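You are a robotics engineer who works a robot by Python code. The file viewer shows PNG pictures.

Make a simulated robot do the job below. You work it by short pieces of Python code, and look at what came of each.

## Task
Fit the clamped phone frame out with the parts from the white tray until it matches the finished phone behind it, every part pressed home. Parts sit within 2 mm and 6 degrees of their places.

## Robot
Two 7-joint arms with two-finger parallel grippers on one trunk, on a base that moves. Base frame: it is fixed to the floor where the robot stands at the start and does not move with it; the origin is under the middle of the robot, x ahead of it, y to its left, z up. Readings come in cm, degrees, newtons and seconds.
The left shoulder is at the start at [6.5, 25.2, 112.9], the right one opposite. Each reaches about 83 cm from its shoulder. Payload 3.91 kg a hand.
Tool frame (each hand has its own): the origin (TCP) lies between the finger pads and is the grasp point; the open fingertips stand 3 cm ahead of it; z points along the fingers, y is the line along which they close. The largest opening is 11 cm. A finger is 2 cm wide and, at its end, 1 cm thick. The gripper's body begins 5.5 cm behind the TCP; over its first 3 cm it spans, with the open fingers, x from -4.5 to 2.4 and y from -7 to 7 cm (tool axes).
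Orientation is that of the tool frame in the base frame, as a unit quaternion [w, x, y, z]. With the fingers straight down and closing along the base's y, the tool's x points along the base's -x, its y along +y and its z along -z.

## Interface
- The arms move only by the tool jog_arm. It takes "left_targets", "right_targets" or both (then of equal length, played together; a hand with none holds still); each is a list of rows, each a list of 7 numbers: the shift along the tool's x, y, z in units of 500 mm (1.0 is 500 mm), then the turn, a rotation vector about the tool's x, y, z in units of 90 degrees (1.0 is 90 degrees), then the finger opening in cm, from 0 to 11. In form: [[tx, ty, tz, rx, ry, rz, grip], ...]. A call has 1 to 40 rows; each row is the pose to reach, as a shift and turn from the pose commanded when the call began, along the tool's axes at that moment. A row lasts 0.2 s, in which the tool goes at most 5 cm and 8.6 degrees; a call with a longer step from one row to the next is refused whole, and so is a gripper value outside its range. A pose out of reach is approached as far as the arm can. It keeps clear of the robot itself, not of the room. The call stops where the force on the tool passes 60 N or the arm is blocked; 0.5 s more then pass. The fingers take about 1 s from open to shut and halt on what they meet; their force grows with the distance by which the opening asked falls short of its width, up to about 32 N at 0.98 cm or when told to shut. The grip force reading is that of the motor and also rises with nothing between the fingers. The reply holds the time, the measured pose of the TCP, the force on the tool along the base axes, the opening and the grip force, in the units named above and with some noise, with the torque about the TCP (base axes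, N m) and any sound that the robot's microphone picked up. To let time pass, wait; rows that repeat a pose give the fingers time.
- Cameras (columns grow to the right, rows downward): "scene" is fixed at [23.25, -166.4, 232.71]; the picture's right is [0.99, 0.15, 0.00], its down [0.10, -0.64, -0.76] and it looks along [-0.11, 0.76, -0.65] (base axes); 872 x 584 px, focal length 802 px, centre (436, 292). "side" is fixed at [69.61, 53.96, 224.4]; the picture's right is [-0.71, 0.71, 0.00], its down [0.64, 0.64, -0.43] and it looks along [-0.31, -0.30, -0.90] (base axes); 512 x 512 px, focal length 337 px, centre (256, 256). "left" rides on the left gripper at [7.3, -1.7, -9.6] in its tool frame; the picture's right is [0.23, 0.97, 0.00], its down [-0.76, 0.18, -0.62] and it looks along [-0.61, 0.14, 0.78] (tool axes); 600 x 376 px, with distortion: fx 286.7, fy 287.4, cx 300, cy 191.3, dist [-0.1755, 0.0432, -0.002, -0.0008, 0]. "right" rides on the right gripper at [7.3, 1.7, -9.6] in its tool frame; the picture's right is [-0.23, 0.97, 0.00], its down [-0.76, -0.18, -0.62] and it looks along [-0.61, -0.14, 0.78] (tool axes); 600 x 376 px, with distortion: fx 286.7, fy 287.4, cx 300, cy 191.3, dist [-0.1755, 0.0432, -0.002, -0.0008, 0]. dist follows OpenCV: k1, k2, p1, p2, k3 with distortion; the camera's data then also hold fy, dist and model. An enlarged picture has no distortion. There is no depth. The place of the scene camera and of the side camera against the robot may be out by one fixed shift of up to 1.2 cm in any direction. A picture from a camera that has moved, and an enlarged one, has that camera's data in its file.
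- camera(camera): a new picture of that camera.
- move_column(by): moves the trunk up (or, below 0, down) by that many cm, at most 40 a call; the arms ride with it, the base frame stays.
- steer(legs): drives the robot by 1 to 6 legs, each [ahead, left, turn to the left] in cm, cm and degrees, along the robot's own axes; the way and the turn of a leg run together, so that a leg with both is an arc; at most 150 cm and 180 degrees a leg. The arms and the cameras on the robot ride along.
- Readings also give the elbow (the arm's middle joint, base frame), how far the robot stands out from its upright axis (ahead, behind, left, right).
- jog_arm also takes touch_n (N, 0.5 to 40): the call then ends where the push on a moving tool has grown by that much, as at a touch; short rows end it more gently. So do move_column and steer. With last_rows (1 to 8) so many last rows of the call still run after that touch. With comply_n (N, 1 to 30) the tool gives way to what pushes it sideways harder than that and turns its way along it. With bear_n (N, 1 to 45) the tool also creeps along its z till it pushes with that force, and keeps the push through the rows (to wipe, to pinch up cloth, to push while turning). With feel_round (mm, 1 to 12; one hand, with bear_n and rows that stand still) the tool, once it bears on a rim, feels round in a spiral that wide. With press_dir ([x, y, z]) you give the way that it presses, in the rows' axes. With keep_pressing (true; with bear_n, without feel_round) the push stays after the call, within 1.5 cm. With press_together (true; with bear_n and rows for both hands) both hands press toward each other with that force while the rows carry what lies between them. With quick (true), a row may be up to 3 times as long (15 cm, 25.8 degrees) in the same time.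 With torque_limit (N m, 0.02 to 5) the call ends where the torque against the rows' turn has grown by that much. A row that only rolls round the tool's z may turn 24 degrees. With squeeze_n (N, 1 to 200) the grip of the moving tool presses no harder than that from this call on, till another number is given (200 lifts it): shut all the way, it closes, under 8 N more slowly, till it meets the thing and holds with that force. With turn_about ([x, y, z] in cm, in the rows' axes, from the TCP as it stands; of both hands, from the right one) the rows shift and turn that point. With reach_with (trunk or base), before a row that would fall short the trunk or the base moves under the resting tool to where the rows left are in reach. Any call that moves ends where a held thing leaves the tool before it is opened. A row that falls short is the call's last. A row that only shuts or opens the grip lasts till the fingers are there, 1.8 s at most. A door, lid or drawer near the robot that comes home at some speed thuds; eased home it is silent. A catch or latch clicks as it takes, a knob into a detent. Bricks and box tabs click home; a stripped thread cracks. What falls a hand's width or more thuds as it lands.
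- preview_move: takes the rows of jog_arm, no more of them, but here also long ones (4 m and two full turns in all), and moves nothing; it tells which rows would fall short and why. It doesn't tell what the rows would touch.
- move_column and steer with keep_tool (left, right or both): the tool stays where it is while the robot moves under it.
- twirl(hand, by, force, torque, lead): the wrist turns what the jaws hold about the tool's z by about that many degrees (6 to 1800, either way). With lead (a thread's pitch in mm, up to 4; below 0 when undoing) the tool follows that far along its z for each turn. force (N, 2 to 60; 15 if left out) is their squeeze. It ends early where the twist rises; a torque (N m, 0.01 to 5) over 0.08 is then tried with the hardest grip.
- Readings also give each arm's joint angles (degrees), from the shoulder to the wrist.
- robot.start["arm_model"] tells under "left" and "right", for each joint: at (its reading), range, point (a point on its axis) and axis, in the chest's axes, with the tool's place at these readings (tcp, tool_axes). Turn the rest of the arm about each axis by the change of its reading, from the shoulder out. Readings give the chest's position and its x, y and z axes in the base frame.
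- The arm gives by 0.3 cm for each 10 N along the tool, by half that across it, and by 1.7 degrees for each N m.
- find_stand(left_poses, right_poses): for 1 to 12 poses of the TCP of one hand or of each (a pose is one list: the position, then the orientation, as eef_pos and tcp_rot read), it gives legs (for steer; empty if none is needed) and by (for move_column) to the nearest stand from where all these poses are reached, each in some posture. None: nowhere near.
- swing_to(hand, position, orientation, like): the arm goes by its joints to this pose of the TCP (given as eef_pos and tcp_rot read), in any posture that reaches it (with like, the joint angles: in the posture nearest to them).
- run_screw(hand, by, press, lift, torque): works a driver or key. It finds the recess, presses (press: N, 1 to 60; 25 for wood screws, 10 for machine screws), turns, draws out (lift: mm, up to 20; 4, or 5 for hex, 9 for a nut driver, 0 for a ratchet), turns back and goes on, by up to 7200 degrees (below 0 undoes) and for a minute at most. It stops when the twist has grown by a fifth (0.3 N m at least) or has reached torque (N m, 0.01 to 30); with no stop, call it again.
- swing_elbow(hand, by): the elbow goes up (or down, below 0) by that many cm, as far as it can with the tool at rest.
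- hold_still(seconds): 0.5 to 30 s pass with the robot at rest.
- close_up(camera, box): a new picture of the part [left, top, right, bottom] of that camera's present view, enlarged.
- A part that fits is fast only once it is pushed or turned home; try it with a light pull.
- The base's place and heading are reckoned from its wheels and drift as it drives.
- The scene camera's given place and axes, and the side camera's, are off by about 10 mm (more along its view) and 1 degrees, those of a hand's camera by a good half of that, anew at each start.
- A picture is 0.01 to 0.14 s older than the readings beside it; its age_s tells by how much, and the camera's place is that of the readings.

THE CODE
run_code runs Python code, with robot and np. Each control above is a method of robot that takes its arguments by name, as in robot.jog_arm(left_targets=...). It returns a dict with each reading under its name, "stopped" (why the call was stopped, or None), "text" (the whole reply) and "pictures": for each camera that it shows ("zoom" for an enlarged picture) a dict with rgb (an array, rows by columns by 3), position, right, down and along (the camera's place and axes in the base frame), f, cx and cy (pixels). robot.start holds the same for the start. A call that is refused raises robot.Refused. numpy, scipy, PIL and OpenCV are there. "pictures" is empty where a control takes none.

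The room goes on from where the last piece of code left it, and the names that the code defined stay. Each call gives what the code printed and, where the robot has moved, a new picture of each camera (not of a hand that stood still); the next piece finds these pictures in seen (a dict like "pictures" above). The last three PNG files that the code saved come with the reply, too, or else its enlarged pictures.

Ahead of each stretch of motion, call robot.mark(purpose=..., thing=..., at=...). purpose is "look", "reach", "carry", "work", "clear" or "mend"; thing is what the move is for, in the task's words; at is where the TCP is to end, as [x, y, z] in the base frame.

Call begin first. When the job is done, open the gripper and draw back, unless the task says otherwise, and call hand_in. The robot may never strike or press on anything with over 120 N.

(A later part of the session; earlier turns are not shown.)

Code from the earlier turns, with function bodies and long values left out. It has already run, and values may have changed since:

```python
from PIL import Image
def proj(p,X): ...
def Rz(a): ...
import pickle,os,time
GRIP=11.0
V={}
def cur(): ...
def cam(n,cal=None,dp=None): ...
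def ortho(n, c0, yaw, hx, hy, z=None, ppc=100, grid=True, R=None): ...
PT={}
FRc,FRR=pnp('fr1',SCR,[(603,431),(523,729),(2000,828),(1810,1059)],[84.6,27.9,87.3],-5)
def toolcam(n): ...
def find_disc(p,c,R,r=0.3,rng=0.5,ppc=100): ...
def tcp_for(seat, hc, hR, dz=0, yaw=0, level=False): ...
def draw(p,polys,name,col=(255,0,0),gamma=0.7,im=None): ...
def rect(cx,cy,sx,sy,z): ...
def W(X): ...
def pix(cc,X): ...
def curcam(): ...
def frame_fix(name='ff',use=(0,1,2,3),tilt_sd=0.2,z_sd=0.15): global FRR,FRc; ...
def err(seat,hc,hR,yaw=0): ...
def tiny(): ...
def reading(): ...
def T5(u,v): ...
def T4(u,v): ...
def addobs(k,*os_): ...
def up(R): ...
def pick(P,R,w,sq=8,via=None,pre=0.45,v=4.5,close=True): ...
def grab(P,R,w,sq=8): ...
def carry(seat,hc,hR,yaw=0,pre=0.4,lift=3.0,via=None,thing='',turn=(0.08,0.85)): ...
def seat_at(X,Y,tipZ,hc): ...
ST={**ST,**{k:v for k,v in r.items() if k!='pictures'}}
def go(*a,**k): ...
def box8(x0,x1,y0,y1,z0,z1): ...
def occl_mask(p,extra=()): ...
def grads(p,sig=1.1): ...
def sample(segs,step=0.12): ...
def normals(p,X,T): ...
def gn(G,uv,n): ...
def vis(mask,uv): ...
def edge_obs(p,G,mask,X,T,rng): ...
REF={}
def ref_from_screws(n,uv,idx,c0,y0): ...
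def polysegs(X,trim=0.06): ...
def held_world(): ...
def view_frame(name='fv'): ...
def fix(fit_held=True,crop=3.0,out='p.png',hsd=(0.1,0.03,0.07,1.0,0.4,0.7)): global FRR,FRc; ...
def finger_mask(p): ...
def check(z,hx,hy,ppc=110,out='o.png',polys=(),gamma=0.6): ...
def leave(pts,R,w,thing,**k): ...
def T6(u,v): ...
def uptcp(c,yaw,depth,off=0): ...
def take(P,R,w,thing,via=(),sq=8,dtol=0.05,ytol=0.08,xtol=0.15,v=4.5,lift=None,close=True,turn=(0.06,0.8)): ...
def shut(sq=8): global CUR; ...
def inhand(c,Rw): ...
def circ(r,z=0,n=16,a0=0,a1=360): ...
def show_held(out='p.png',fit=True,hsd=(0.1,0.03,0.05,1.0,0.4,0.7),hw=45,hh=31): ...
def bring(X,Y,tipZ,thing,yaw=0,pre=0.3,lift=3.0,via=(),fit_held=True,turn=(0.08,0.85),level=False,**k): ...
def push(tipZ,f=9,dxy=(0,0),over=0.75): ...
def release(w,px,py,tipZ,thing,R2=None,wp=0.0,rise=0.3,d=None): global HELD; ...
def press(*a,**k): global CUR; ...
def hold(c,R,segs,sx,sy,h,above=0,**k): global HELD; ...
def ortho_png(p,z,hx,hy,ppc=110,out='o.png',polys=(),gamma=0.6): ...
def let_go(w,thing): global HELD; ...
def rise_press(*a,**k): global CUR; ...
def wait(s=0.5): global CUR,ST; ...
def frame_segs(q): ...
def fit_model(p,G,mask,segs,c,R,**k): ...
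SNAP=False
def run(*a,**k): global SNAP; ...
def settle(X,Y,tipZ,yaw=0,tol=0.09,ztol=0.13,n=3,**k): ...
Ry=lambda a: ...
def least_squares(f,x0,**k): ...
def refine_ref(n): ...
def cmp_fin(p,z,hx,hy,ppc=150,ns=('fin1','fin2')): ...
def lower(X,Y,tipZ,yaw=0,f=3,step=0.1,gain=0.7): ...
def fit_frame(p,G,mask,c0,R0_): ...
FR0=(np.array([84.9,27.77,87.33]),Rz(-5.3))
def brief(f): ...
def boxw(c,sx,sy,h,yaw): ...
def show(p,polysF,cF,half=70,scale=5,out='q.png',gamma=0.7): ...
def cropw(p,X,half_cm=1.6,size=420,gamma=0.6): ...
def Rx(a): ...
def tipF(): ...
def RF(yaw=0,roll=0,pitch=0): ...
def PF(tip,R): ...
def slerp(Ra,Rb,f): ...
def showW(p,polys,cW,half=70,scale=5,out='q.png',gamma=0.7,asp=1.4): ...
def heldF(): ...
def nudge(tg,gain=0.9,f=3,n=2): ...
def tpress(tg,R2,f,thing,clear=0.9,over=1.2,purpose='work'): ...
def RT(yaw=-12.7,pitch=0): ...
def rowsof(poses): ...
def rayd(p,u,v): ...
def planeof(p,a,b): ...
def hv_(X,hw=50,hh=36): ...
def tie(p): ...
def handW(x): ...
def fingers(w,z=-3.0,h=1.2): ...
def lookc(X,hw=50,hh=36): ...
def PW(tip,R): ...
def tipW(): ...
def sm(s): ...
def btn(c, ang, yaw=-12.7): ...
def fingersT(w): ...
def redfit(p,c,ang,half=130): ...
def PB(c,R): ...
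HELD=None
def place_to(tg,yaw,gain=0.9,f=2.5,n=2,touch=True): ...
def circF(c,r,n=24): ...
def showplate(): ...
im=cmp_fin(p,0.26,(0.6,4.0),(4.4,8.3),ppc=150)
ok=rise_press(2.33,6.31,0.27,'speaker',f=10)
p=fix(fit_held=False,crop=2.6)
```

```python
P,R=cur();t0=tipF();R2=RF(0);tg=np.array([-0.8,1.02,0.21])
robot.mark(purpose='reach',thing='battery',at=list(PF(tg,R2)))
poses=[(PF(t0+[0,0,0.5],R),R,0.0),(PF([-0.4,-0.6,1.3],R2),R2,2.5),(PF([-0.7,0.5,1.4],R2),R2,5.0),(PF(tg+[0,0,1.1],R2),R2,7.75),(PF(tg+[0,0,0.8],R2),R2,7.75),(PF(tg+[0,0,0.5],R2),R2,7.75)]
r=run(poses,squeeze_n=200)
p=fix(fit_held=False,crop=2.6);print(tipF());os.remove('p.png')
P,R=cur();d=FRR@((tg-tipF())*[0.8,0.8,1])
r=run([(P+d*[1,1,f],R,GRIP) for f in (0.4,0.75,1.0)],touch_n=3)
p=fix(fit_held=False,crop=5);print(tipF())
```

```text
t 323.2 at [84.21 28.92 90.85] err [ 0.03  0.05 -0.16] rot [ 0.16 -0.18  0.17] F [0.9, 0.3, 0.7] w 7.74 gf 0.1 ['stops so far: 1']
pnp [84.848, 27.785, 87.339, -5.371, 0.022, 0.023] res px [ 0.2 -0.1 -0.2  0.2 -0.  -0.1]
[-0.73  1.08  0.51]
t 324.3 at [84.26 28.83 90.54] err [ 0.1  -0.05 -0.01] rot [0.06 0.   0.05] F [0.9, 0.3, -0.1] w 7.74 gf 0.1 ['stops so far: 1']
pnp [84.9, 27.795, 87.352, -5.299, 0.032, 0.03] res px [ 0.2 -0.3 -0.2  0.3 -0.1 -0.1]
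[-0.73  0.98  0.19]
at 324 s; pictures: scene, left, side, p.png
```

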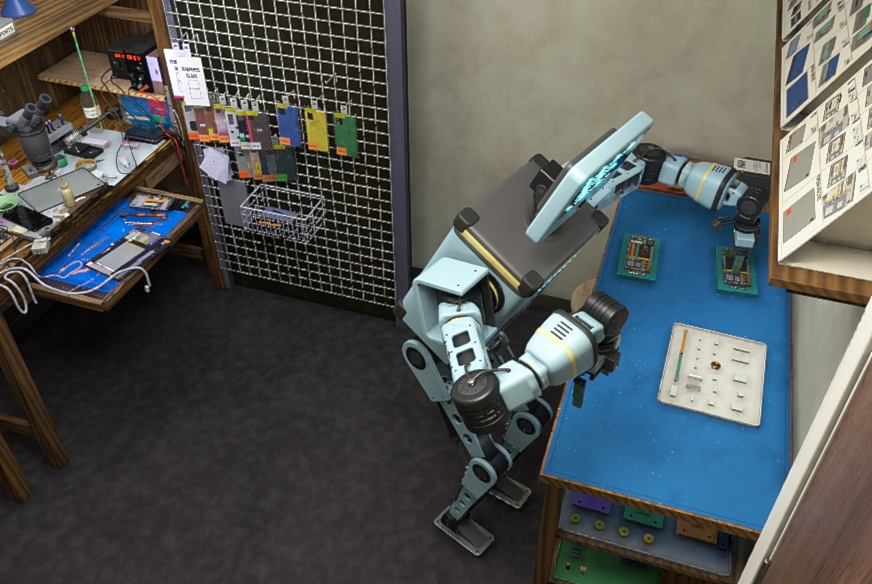

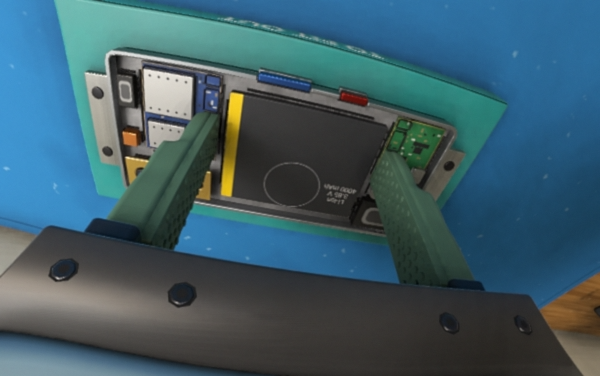

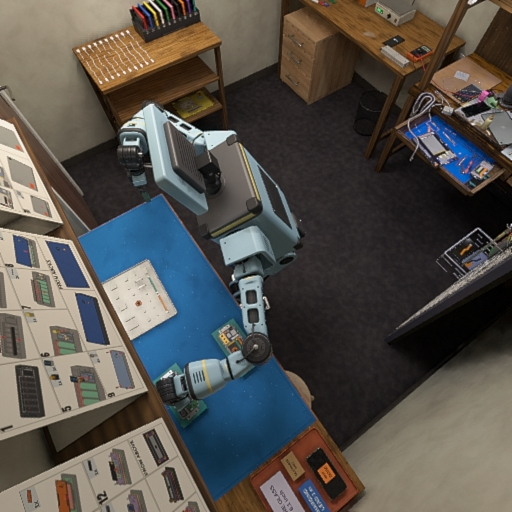

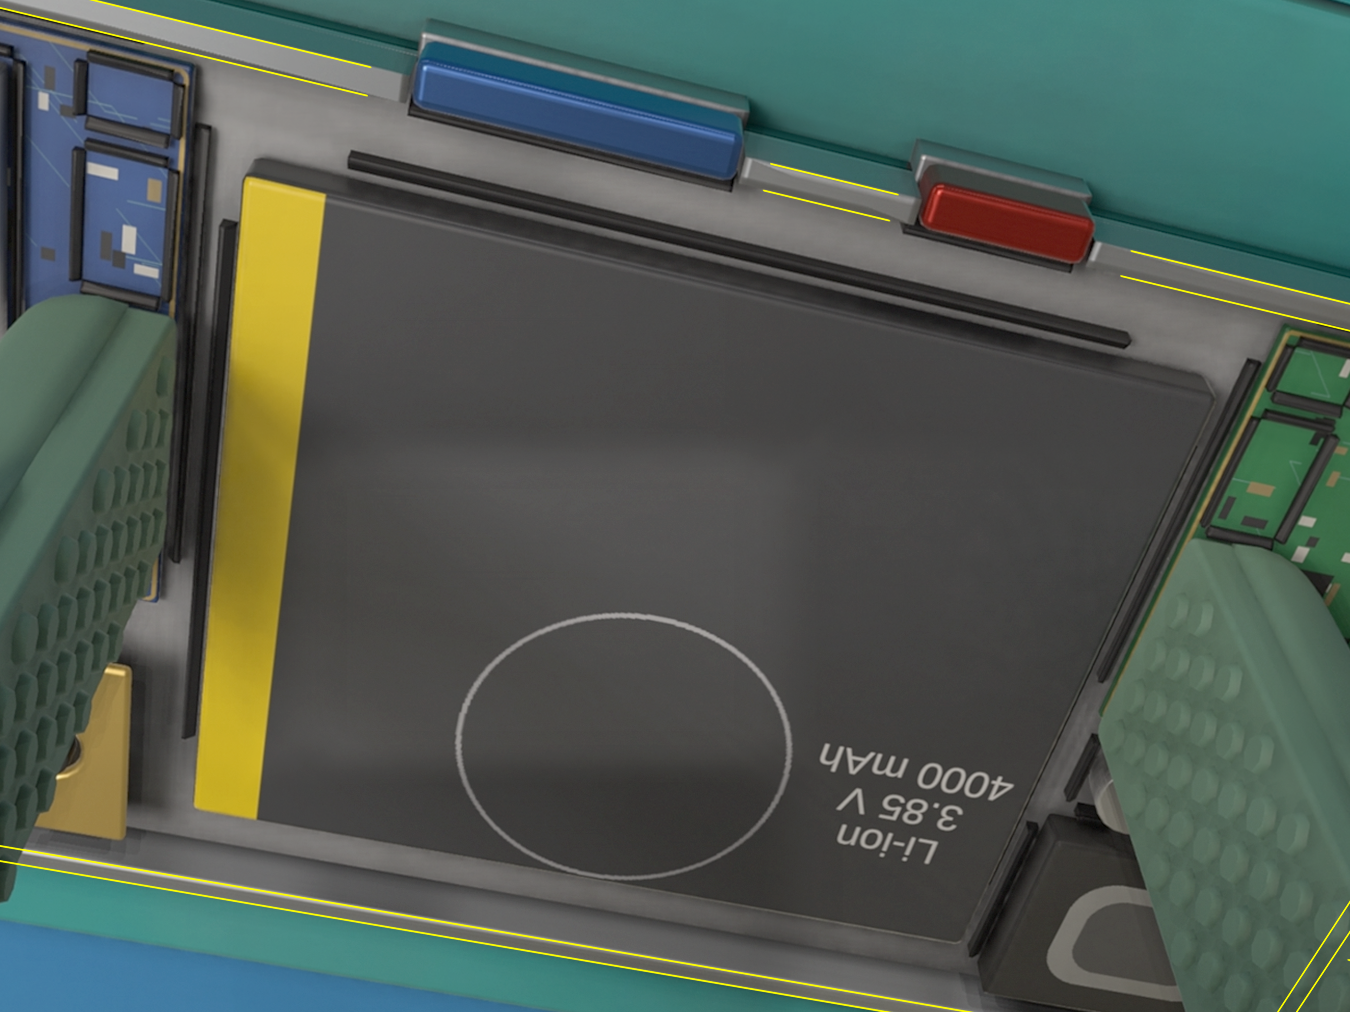

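```python
p_before=p;FRc_b,FRR_b=FRc.copy(),FRR.copy()
P,R=cur();r=run([(P,R,0.0)],squeeze_n=10)
robot.mark(purpose='work',thing='battery',at=list(P+[0,0,0.3]))
P,R=cur();r=run([(P+[0,0,z],R,GRIP) for z in (0.1,0.2,0.3)],touch_n=3)
p=fix(fit_held=False,crop=5);print(tipF(),r['stopped'])
```

```text
t 325.1 at [84.24 28.86 90.57] err [-0.01  0.03  0.03] rot [-0. -0.  0.] F [0.1, -0.3, -0.4] w 7.14 gf 8.9 ['stops so far: 1']
t 326.0 at [84.27 28.8  90.96] err [ 0.03 -0.05  0.1 ] rot [ 0.05 -0.   -0.07] F [0.6, 0.5, -0.3] w 7.15 gf 8.6 ['stops so far: 1']
pnp [84.908, 27.804, 87.397, -5.388, 0.027, 0.038] res px [ 0.5  0.  -0.5  0.  -0.1 -0.2]
[-0.72  0.95  0.57] None
at 326 s; pictures: scene, left, side, p.png
```

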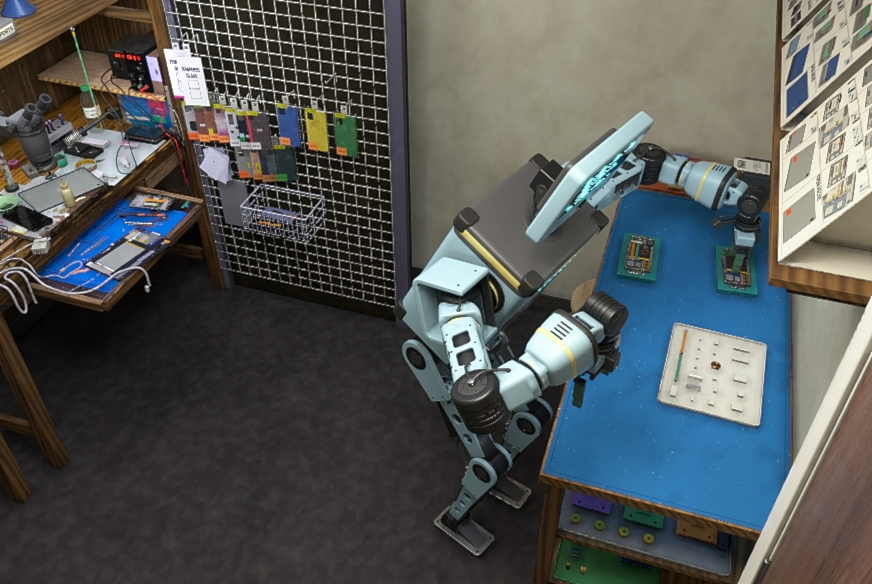

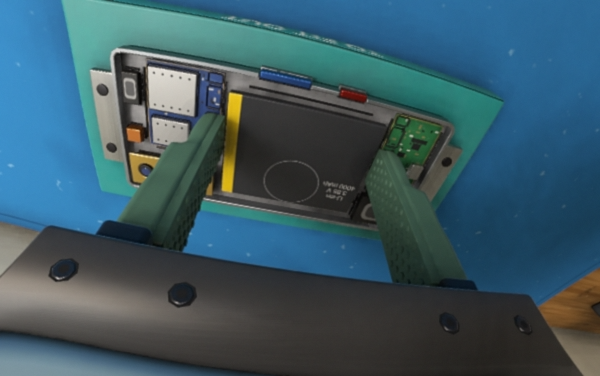

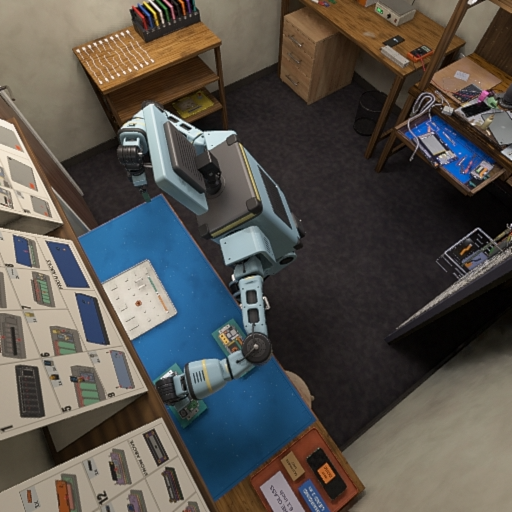

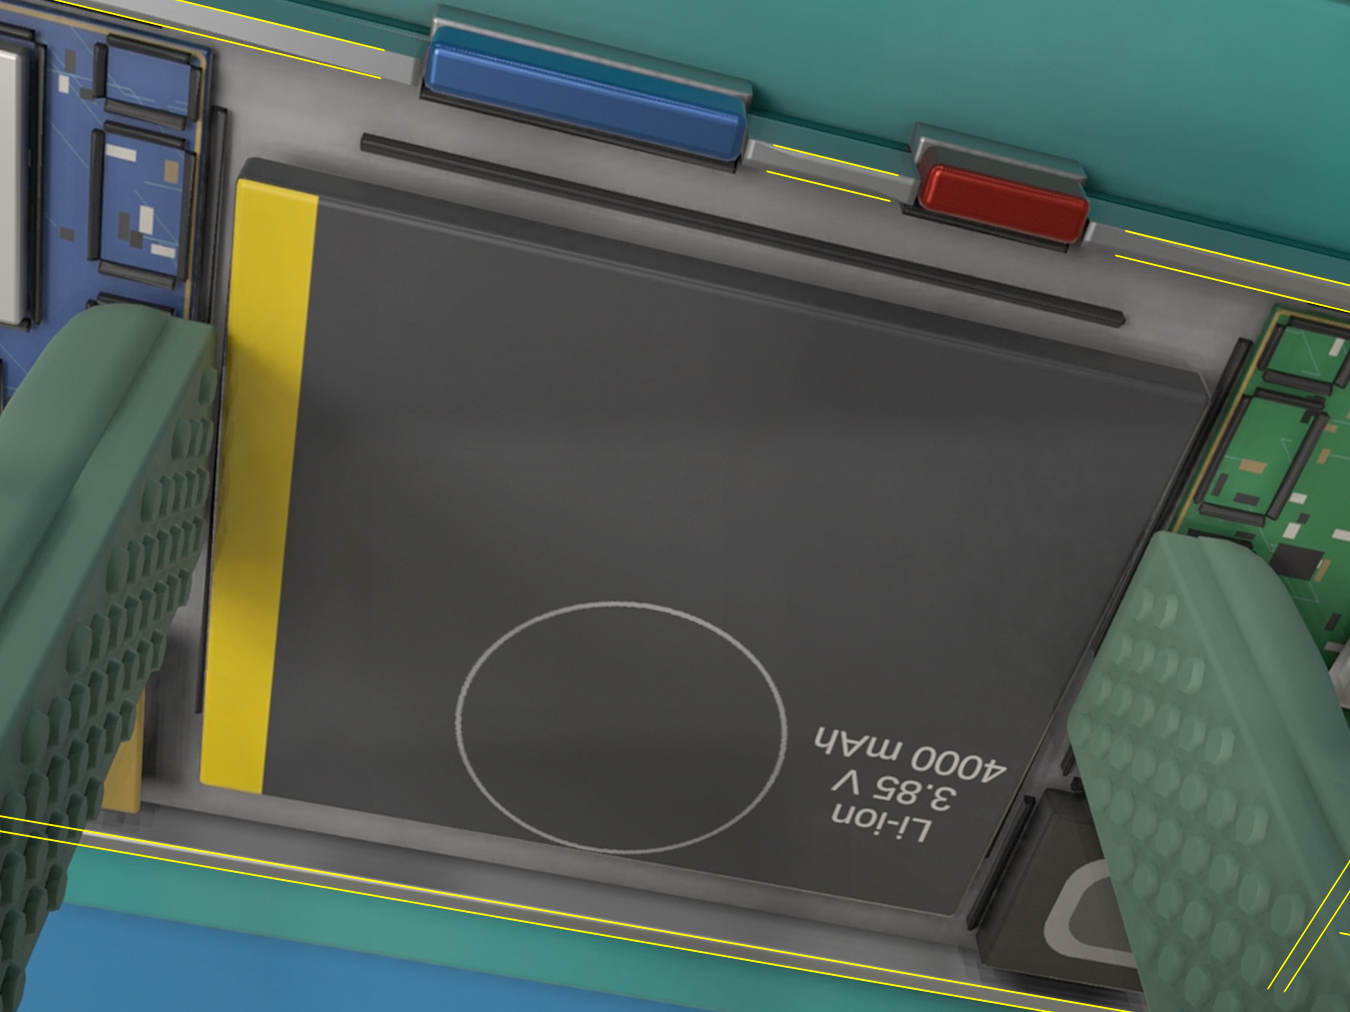

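```python
P,R=cur();d=FRR@np.array([0,0.04,0])
robot.mark(purpose='mend',thing='battery',at=list(P+d-[0,0,0.38]))
r=run([(P+d+[0,0,-z],R,GRIP) for z in (0.15,0.3,0.42,0.54,0.66)],touch_n=6);print(SNAP,tipF())
let_go(7.7,'battery')
p=fix(fit_held=False,crop=5);print(tipF());os.remove('p.png')
im=cmp_fin(p,0.26,(-3.9,3.9),(-3.4,5.4),ppc=75,ns=('fin1',))
Image.fromarray((255*(np.asarray(im)/255.)**0.55).astype(np.uint8)).save('a.png')
```

```text
t 327.2 at [84.23 28.78 90.72] err [-0.05 -0.06  0.42] rot [-0.17  0.   -0.05] F [0.2, 0.3, -0.7] w 5.95 gf 0.1 ['stops so far: 1', 'stopped in row 4 (left hand): the held thing left the tool; ']
False [-0.76  0.91  0.32]
t 328.0 at [84.22 28.78 90.71] err [-0.01  0.   -0.01] rot [-0.  0.  0.] F [0.1, -0.3, -0.5] w 7.64 gf 0.0 ['stops so far: 1']
pnp [84.916, 27.822, 87.409, -5.427, 0.027, 0.025] res px [ 0.1 -0.3  0.1  0.4 -0.2 -0.1]
[-0.77  0.9   0.31]
at 328 s; pictures: scene, left, side, a.png
```

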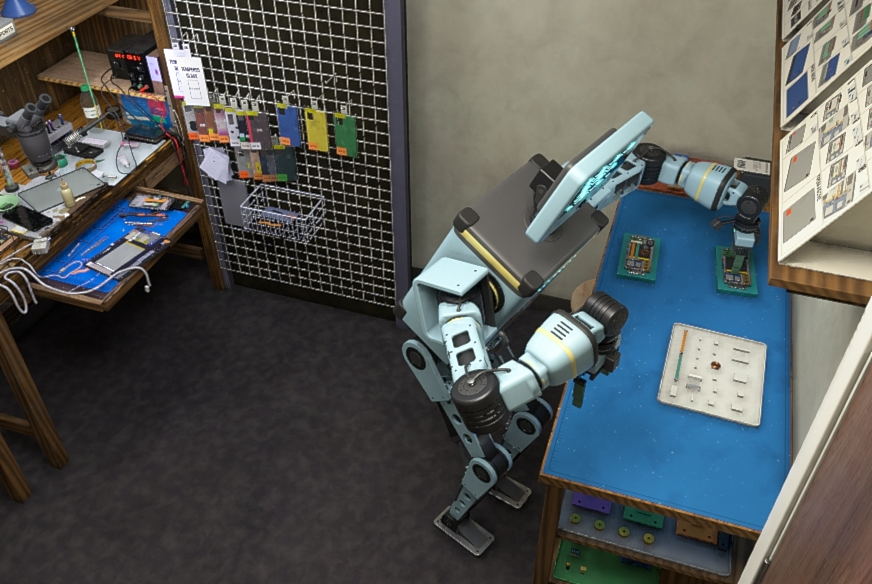

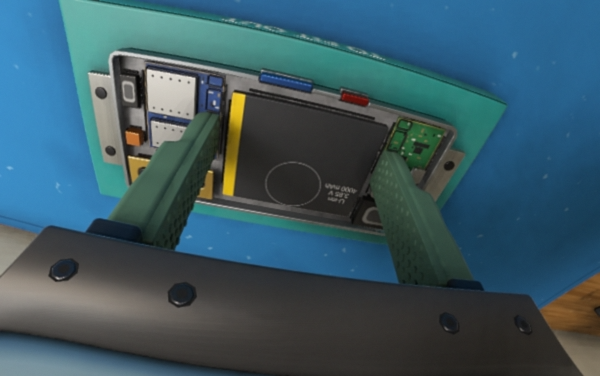

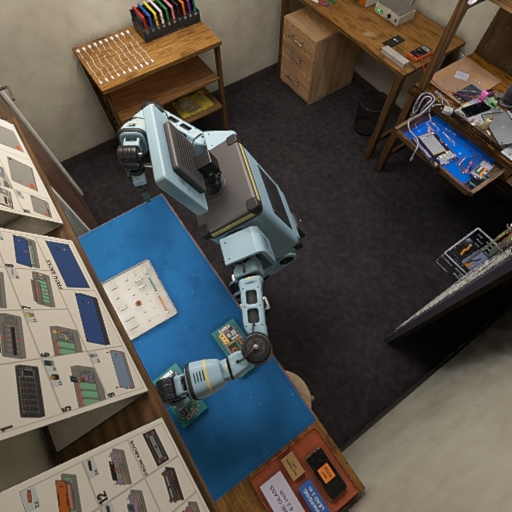

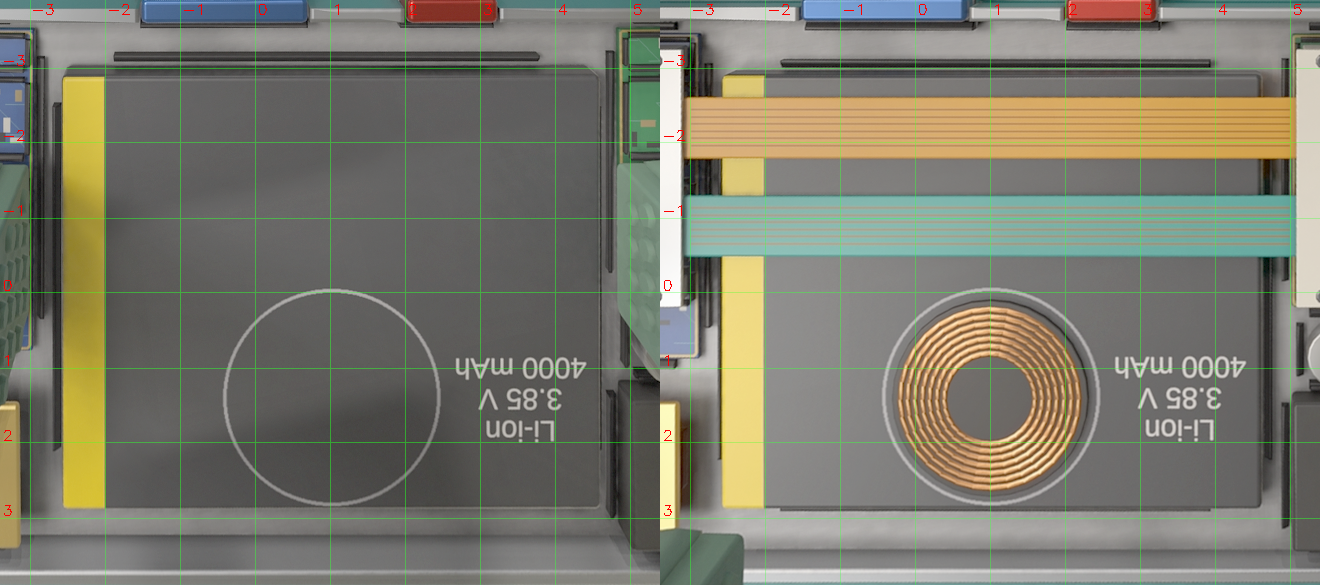

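```python
P,R=cur();t0=tipF();R2=RF(0);tg=np.array([-0.02,1.02,0.32])
robot.mark(purpose='work',thing='battery',at=list(PF(tg,R2)))
poses=[(PF(t0+[0,0,0.55],R),R,GRIP),(PF([-0.5,1.0,1.1],R2),R2,5.0),(PF([-0.25,1.0,1.1],R2),R2,2.5),(PF(tg+[0,0,0.7],R2),R2,0.0),(PF(tg+[0,0,0.4],R2),R2,0.0)]
poses+=[(PF(tg+[0,0,z],R2),R2,0.0) for z in [0.15]+list(np.arange(0,-1.2,-0.13))]
r=run(poses,touch_n=12);print(SNAP,tipF())
if not SNAP:
    P,R=cur();r=run([(P,R,0.0)]*18,bear_n=38);print(SNAP,tipF());print(r['text'][-600:])
```

```text
t 331.2 at [85.08 28.95 90.68] err [0.08 0.12 1.12] rot [ 0.   -0.1   0.16] F [0.5, 0.9, 3.3] w 0.0 gf 25.2 ['stops so far: 1', 'stopped in row 13 (left hand): the force on the tool changed']
False [0.06 1.14 0.27]
t 334.9 at [85.03 28.94 90.68] err [-0.05 -0.01 -0.  ] rot [-0.09 -0.5   0.17] F [2.8, 3.9, 37.4] w 0.0 gf 25.1 ['stops so far: 1']
False [0.03 1.12 0.27]
.966, 0.001]
right_wrist_force: [-0.2, -0.5, -0.2]
right_mean force: [-0.1, 0.04, 0.1]
right_moment: [0.01, 0.0, 0.02]
right_width: 11.01
right_grip_force: 0.0
right_joint angles: [129.3, 51.3, -77.4, 124.3, -71.1, 103.5, -103.9]
right_elbow: [17.76, -62.06, 118.35]
left joints allow a turn about the tool's z of: [190.0, -150.0]
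trunk travel left (down, up): [-39.3, 12.1]
robot x, y, heading: [16.75, -4.86, -29.9]
stands out: [46.6, 29.5, 69.2, 56.5]
chest position: [20.91, -7.28, 113.85]
chest axes: [[0.77, -0.443, -0.4592], [0.4997, 0.8662, 0.0022], [0.3967, -0.2312, 0.8883]]
stops so far: 1
at 335 s; pictures: scene, left, side
```

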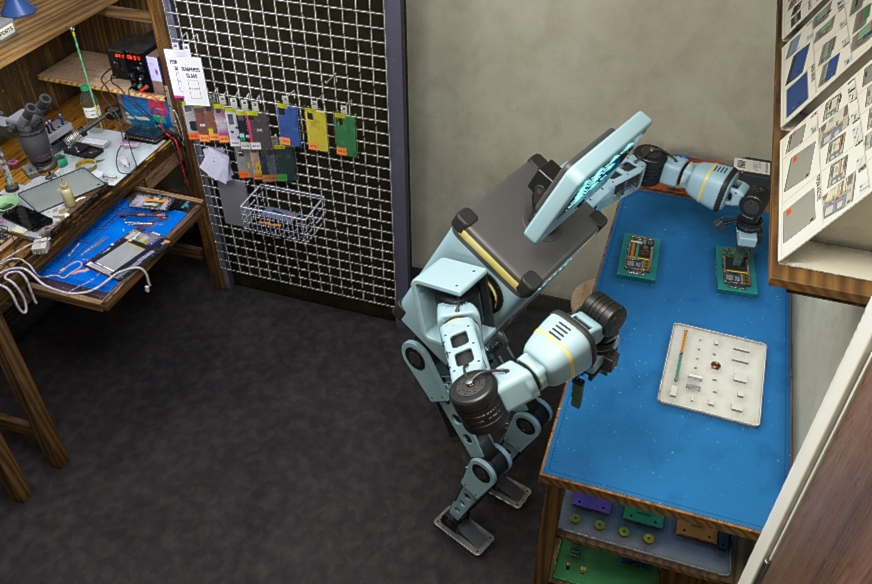

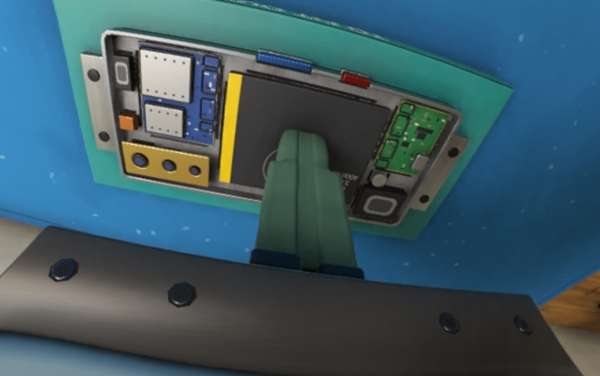

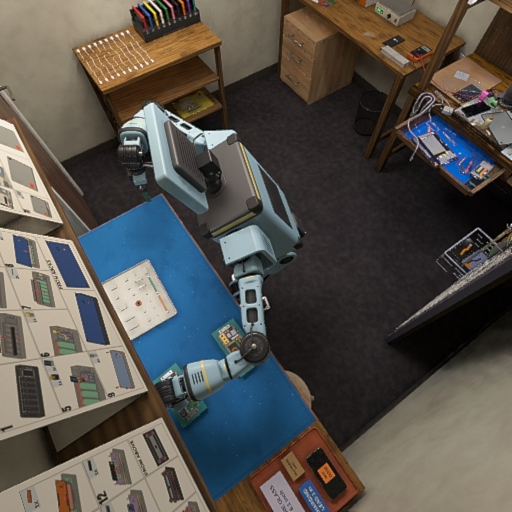

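```python
print(REF.keys())
ims=[]
for n in ('fr1','fr2','mb_p'):
    q=cam(n);print(n,q['rgb'].shape,np.round(q['position'],1))
    im=ortho(q,FR0[0] if isinstance(FR0,tuple) else np.array([84.9,27.77,87.33]),0,(-4.4,4.4),(-8.5,8.5),z=-0.2,R=Rz(-5.3),ppc=60)
    ims.append((255*(im/255.)**0.6).astype(np.uint8))
Image.fromarray(np.vstack(ims)).save('a.png')
```

```text
dict_keys(['fr1', 'fr2', 'fin1', 'fin2'])
fr1 (1486, 2436, 3) [ 79.1  17.  107.9]
fr2 (1449, 2442, 3) [ 76.7  22.  100.1]
mb_p (678, 878, 3) [ 76.5  22.3 100. ]
at 335 s; pictures: a.png
```

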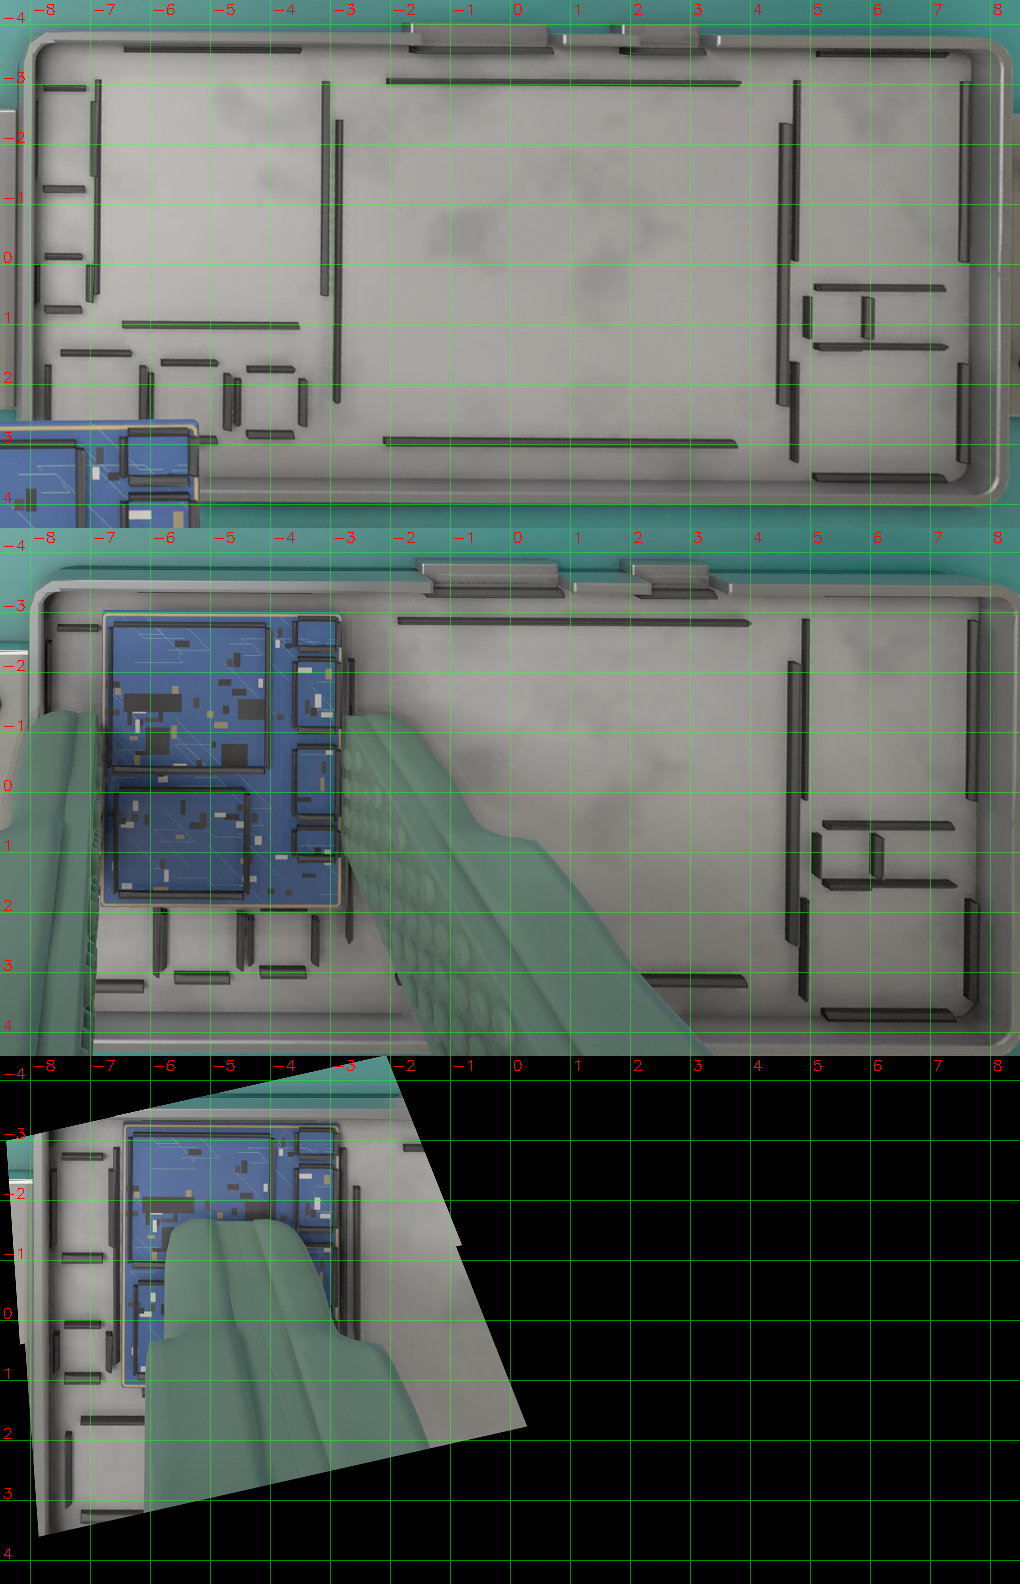

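```python
print(tipF(), GRIP, HELD, SNAP)
```

```text
[0.03 1.12 0.27] 0.0 None False
at 335 s; pictures: none, as the robot has not moved
```

```python
print({k:np.round(v,2) for k,v in PT.items()})
print(REF.keys())
ims=[ortho(REF[n][0],REF[n][1],0,(-4,4),(-8,8),z=0.38,R=REF[n][2],ppc=80) for n in ['fin1','fin2']]
print([i.shape for i in ims])
Image.fromarray(np.hstack(ims)).save('a.png')
```

```text
{'Fscr1': array([54.45, 21.91, 87.32]), 'Fscr2': array([57.63, 21.45, 87.32]), 'Fscr3': array([57.06, 39.39, 87.32]), 'Fscr4': array([60.24, 38.91, 87.32]), 'FshL_d1': array([53.55, 24.79, 87.53]), 'FshL_d5': array([53.8 , 26.38, 87.52]), 'FshL_d6': array([55.05, 24.56, 87.52]), 'FshL_d10': array([55.29, 26.15, 87.52]), 'FshS_d1': array([56.01, 24.53, 87.53]), 'FshS_d4': array([56.18, 25.73, 87.53]), 'FshS_d5': array([56.89, 24.39, 87.53]), 'FshS_d8': array([57.08, 25.6 , 87.53]), 'FbrM_d1': array([53.76, 27.5 , 87.75]), 'FbrM_d2': array([56.83, 27.04, 87.75]), 'FbrS_d1': array([55.07, 36.23, 87.75]), 'FbrS_d2': array([58.14, 35.76, 87.75]), 'Fmb1': array([53.02, 24.39, 87.26]), 'Fmb3': array([57.86, 27.29, 87.25]), 'Fmb4': array([57.34, 23.74, 87.26]), 'Fbat_y1': array([54.13, 28.28, 87.56]), 'Fbat_y2': array([54.2 , 28.83, 87.57]), 'Fbat_y3': array([59.89, 27.99, 87.57]), 'Fbat_y4': array([59.8 , 27.45, 87.57]), 'Fcoil': array([58.85, 31.19, 87.65]), 'Tbat_y1': array([ 77.76, -10.58,  86.61]), 'Tbat_y2': array([ 77.88, -10.04,  86.62]), 'Tbat_y3': array([ 83.49, -11.31,  86.62]), 'Tbat_y4': array([ 83.35, -11.85,  86.62]), 'Tbatfar': array([84.94, -4.88, 86.62]), 'Tmc1': array([73.99, -8.35, 86.65]), 'Tmc2': array([74.22, -7.31, 86.65]), 'Tmc3': array([75.27, -7.55, 86.65]), 'Tmc4': array([75.03, -8.59, 86.66]), 'Tmb1': array([75.35, -6.48, 86.32]), 'Tmb4': array([77.89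, -2.92, 86.32]), 'Tch1': array([76.04, -3.93, 86.32]), 'Tch2': array([76.82, -2.73, 86.32]), 'Tch3': array([77.39, -2.94, 86.32]), 'Tch4': array([76.6 , -3.84, 86.32]), 'Tch5': array([75.89, -4.8 , 86.32]), 'Tch6': array([75.4 , -2.38, 86.32]), 'Tch7': array([75.8 , -1.95, 86.32]), 'Tmb3': array([74.96, -0.85, 86.32]), 'Tmb2': array([72.43, -4.42, 86.32]), 'Fch1': array([55.6 , 24.91, 87.26]), 'Fch6': array([56.7 , 26.19, 87.26]), 'Fch7': array([57.26, 26.04, 87.26]), 'Tor0': array([71.06, -7.07, 86.66]), 'Tor1': array([70.4 , -6.92, 86.66]), 'Tor2': array([70.54, -6.26, 86.66]), 'Tor3': array([71.2 , -6.41, 86.66]), 'TshL_d1': array([ 70.75, -26.2 ,  86.43]), 'TshL_d5': array([ 71.1 , -24.63,  86.43]), 'TshL_d6': array([ 72.22, -26.54,  86.43]), 'TshL_d10': array([ 72.57, -24.96,  86.43]), 'Tbc1': array([ 72.31, -21.9 ,  86.65]), 'Tbc2': array([ 72.6 , -20.57,  86.65]), 'Tbc4': array([ 73.64, -22.19,  86.64]), 'Tbcl': array([ 73.12, -21.39,  86.92]), 'Tss1': array([ 73.89, -18.19,  86.46]), 'Tss2': array([ 74.12, -17.32,  86.46]), 'Tss3': array([ 75.13, -17.59,  85.85]), 'Tss4': array([ 74.9 , -18.47,  85.85]), 'TB1': array([ 78.2 , -17.03,  86.15]), 'TB2': array([ 78.75, -14.58,  86.15]), 'TB3': array([ 81.74, -15.25,  86.15]), 'TB4': array([ 81.18, -17.68,  86.15]), 'Tb1': array([ 78.37, -22.36,  86.15]), 'Tb2': array([ 78.73, -20.62,  86.15]), 'Tb3': array([ 80.1 , -20.91,  86.15]), 'Tcoil': array([ 74.29, -12.6 ,  86.27]), 'TbrW2': array([ 70.13, -18.03,  86.67]), 'Tmcl': array([74.63, -7.94, 86.9 ]), 'Tpost1': array([ 72.97, -17.51,  86.13]), 'Tpost2': array([ 73.06, -17.01,  86.19]), 'Tear1': array([ 73.43, -28.52,  85.89]), 'TBf': array([ 78.76, -14.57,  85.47]), 'TbrW1': array([ 67.11, -17.35,  86.67]), 'TbrG1': array([ 66.26, -20.85,  86.67]), 'TbrG2': array([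 69.28, -21.55,  86.67]), 'Tsp1': array([ 64.68, -24.48,  85.93]), 'Tsp3': array([ 66.66, -21.97,  85.92]), 'Tsp4': array([ 66.63, -24.52,  85.91]), 'Tsp2': array([ 64.72, -21.96,  85.92]), 'Tbl1': array([ 66.86, -25.9 ,  86.66]), 'Tbl2': array([ 67.32, -23.75,  86.67]), 'Tbl3': array([ 67.56, -23.87,  86.66]), 'Tbl4': array([ 67.11, -25.94,  86.66]), 'Tof1': array([68.32, -1.13, 86.63]), 'Tof2': array([67.48, -0.96, 86.64]), 'Tof3': array([67.57, -0.51, 86.64]), 'Tof4': array([68.42, -0.69, 86.64])}
dict_keys(['fr1', 'fr2', 'fin1', 'fin2'])
[(640, 1280, 3), (640, 1280, 3)]
at 335 s; pictures: none, as the robot has not moved
```

View a.png

```text
The path a.png is not an absolute path, it should start with `/`. Maybe you meant /a.png?
```

```python
import os;print(os.getcwd())
ims=[ortho(REF[n][0],REF[n][1],0,(-4,4),(-8,8),z=0.38,R=REF[n][2],ppc=80) for n in ['fin1','fin2']]
Image.fromarray(np.vstack(ims)).save('a.png')
print([ (k, type(v)) for k,v in V.items()])
```

```text
/workdir/runs/start0
[('fin1', <class 'dict'>), ('fin2', <class 'dict'>), ('fgR11', <class 'dict'>), ('fgL11', <class 'dict'>), ('tr1', <class 'dict'>), ('tr2', <class 'dict'>), ('mb_g', <class 'dict'>), ('tr3', <class 'dict'>), ('mb_h', <class 'dict'>), ('fr1', <class 'dict'>), ('mbf_s0', <class 'dict'>), ('mbf_s1', <class 'dict'>), ('mbf_s2', <class 'dict'>), ('mbf_s3', <class 'dict'>), ('mb_p', <class 'dict'>), ('ff_s0', <class 'dict'>), ('ff_s1', <class 'dict'>), ('ff_s2', <class 'dict'>), ('ff_s3', <class 'dict'>), ('fr2', <class 'dict'>), ('tr4', <class 'dict'>), ('tr5', <class 'dict'>), ('sb_h', <class 'dict'>), ('p', <class 'dict'>), ('fv', <class 'dict'>), ('tr6', <class 'dict'>), ('tr7', <class 'dict'>), ('h', <class 'dict'>), ('tr8', <class 'dict'>)]
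at 335 s; pictures: a.png
```

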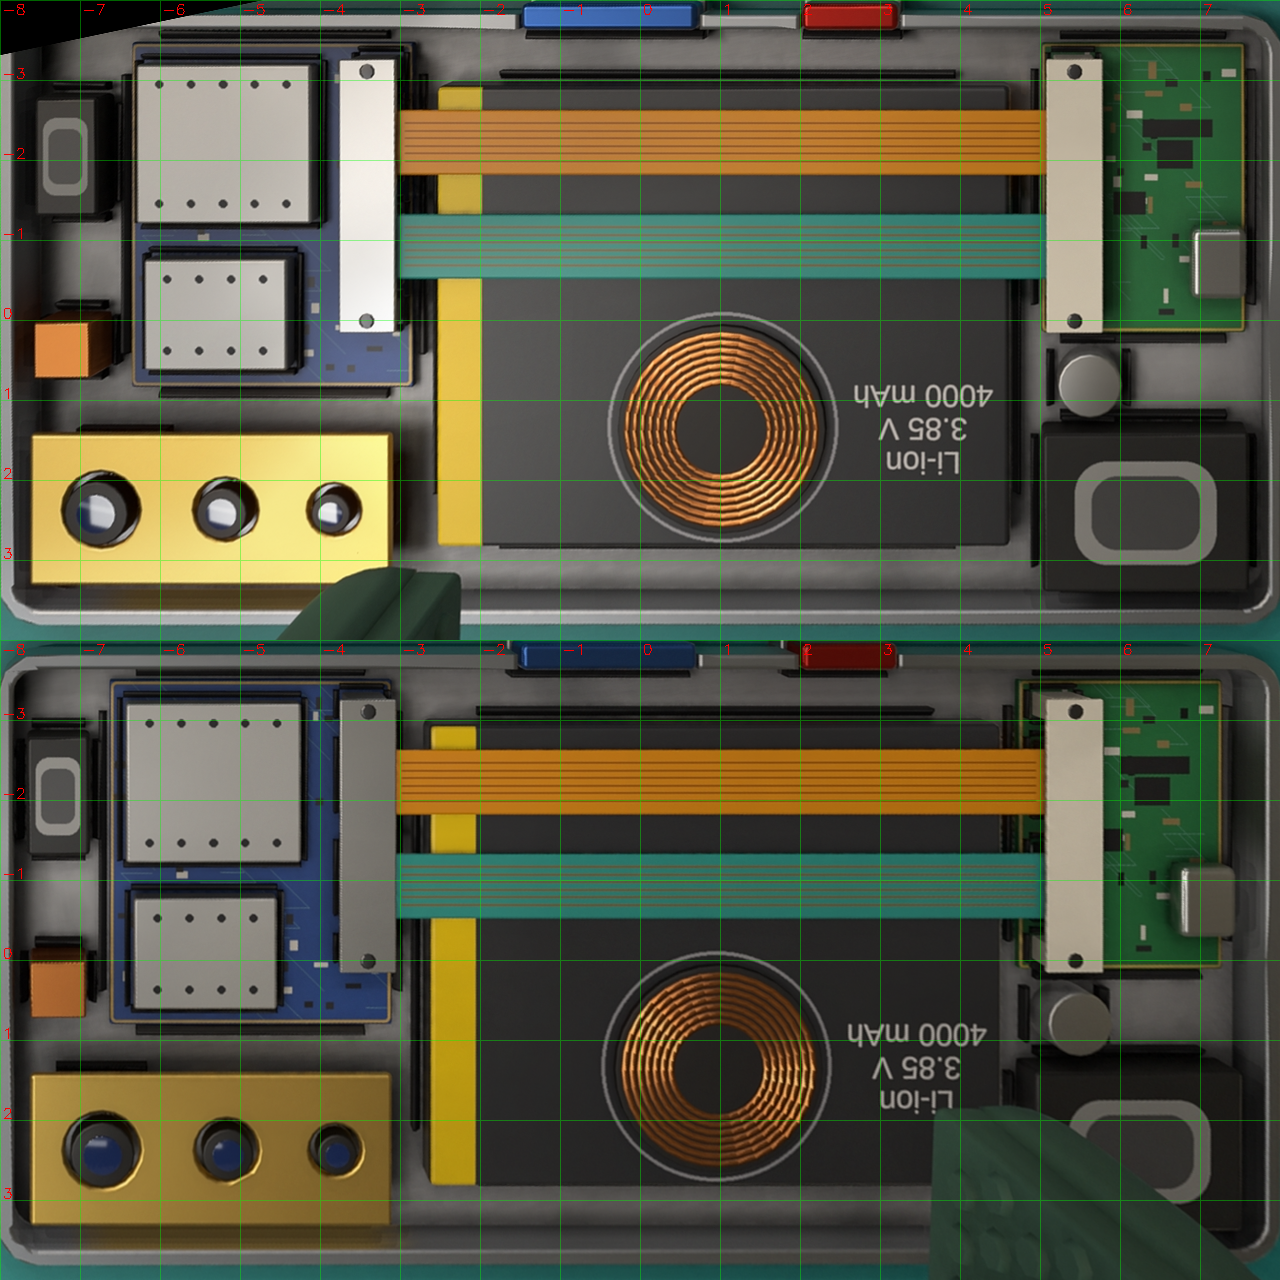

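```python
ims=[]
for n in ['tr1','tr2','tr3','tr4','tr5','tr6','tr7','tr8']:
    p=cam(n);uv=np.array(proj(p,PT['Tcoil'])).ravel();print(n,np.round(p['position'],1),uv,p['rgb'].shape,p['f'])
    ims.append(ortho(p,PT['Tcoil'],-12.7,(-2.5,2.5),(-2.5,2.5),z=0,ppc=80))
Image.fromarray(np.vstack([np.hstack(ims[:4]),np.hstack(ims[4:])])).save('a.png')
```

```text
tr1 [ 71.9  -8.1 106. ] [1755.96  524.24] (1410, 3030, 3) 1720.0
tr2 [ 72.6  -9.1 104. ] [1020.29 -498.12] (1376, 2403, 3) 1720.0
tr3 [72.8 -9.8 98. ] [1288.6  -603.62] (1390, 3094, 3) 1720.0
tr4 [ 69.8 -26.2 102. ] [2235.76  583.42] (1168, 1705, 3) 1720.0
tr5 [ 69.8 -26.2 102. ] [891.67 671.13] (1677, 1554, 3) 1720.0
tr6 [ 60.6 -13.5 103.5] [1581.05 1376.69] (1143, 3423, 3) 1720.0
tr7 [ 60.6 -13.5 103.5] [-209.05  406.5 ] (569, 755, 3) 1720.0
tr8 [ 67.2 -17.9  98.4] [ 3005.2  -2161.73] (999, 1556, 3) 1720.0
at 335 s; pictures: a.png
```

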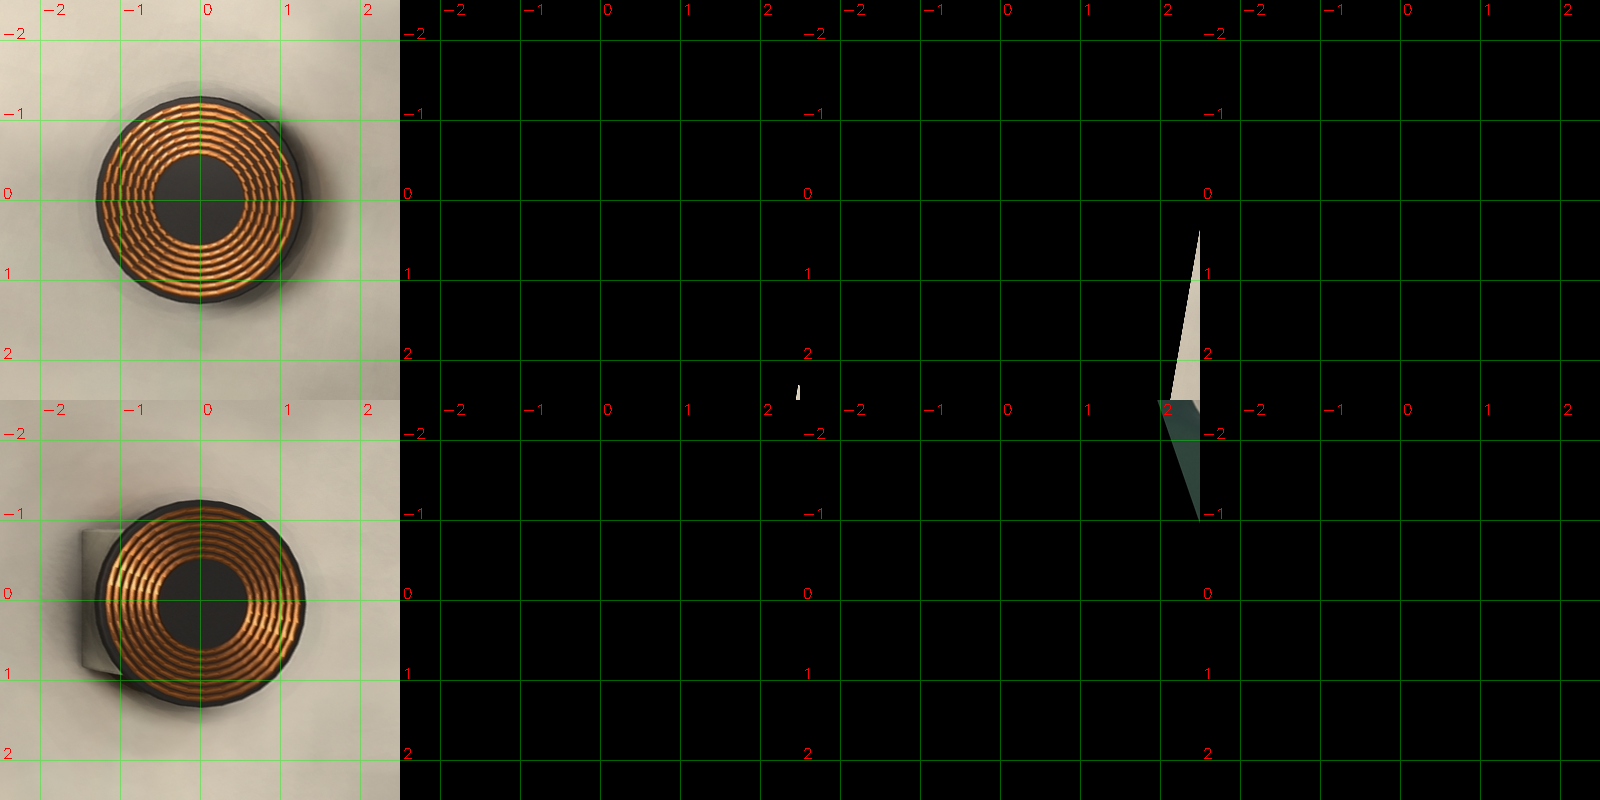

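```python
c=PT['Tcoil'].copy()
take(*uptcp(c,-12.7,0.22,0),3.5,'coil',lift=3.2,via=[c+[2,6,6.5]],dtol=0.12,ytol=0.2,xtol=0.3,close=False)
p=lookc(c,60,40)
showW(p,[[c+[1.3*np.cos(a),1.3*np.sin(a),0] for a in np.linspace(0,2*np.pi,24)]]+fingersT(ST['left_width']),c,half=220,scale=2)
print(tipW()-c)
```

```text
t 338.1 at [ 74.3  -12.34  88.5 ] err [ 0.01  0.25 -0.65] rot [-0.01  0.04 -0.11] F [-1.4, 11.2, 29.6] w 3.53 gf 0.0 ['stops so far: 1']
t 338.8 at [ 74.33 -12.34  88.6 ] err [ 0.04  0.21 -0.34] rot [ 0.13  0.08 -0.04] F [-1.1, 14.5, 21.1] w 3.33 gf 0.0 ['stops so far: 1']
t 339.4 at [ 74.11 -13.04  88.51] err [-0.19 -0.5  -0.45] rot [-0.16  0.12 -0.16] F [0.4, 0.6, 11.2] w 3.41 gf 0.1 ['stops so far: 1']
  grasp offset [-0.08 -0.48 -0.54]
[-0.19 -0.45 -0.82]
at 339 s; pictures: scene, left, side, q.png
```

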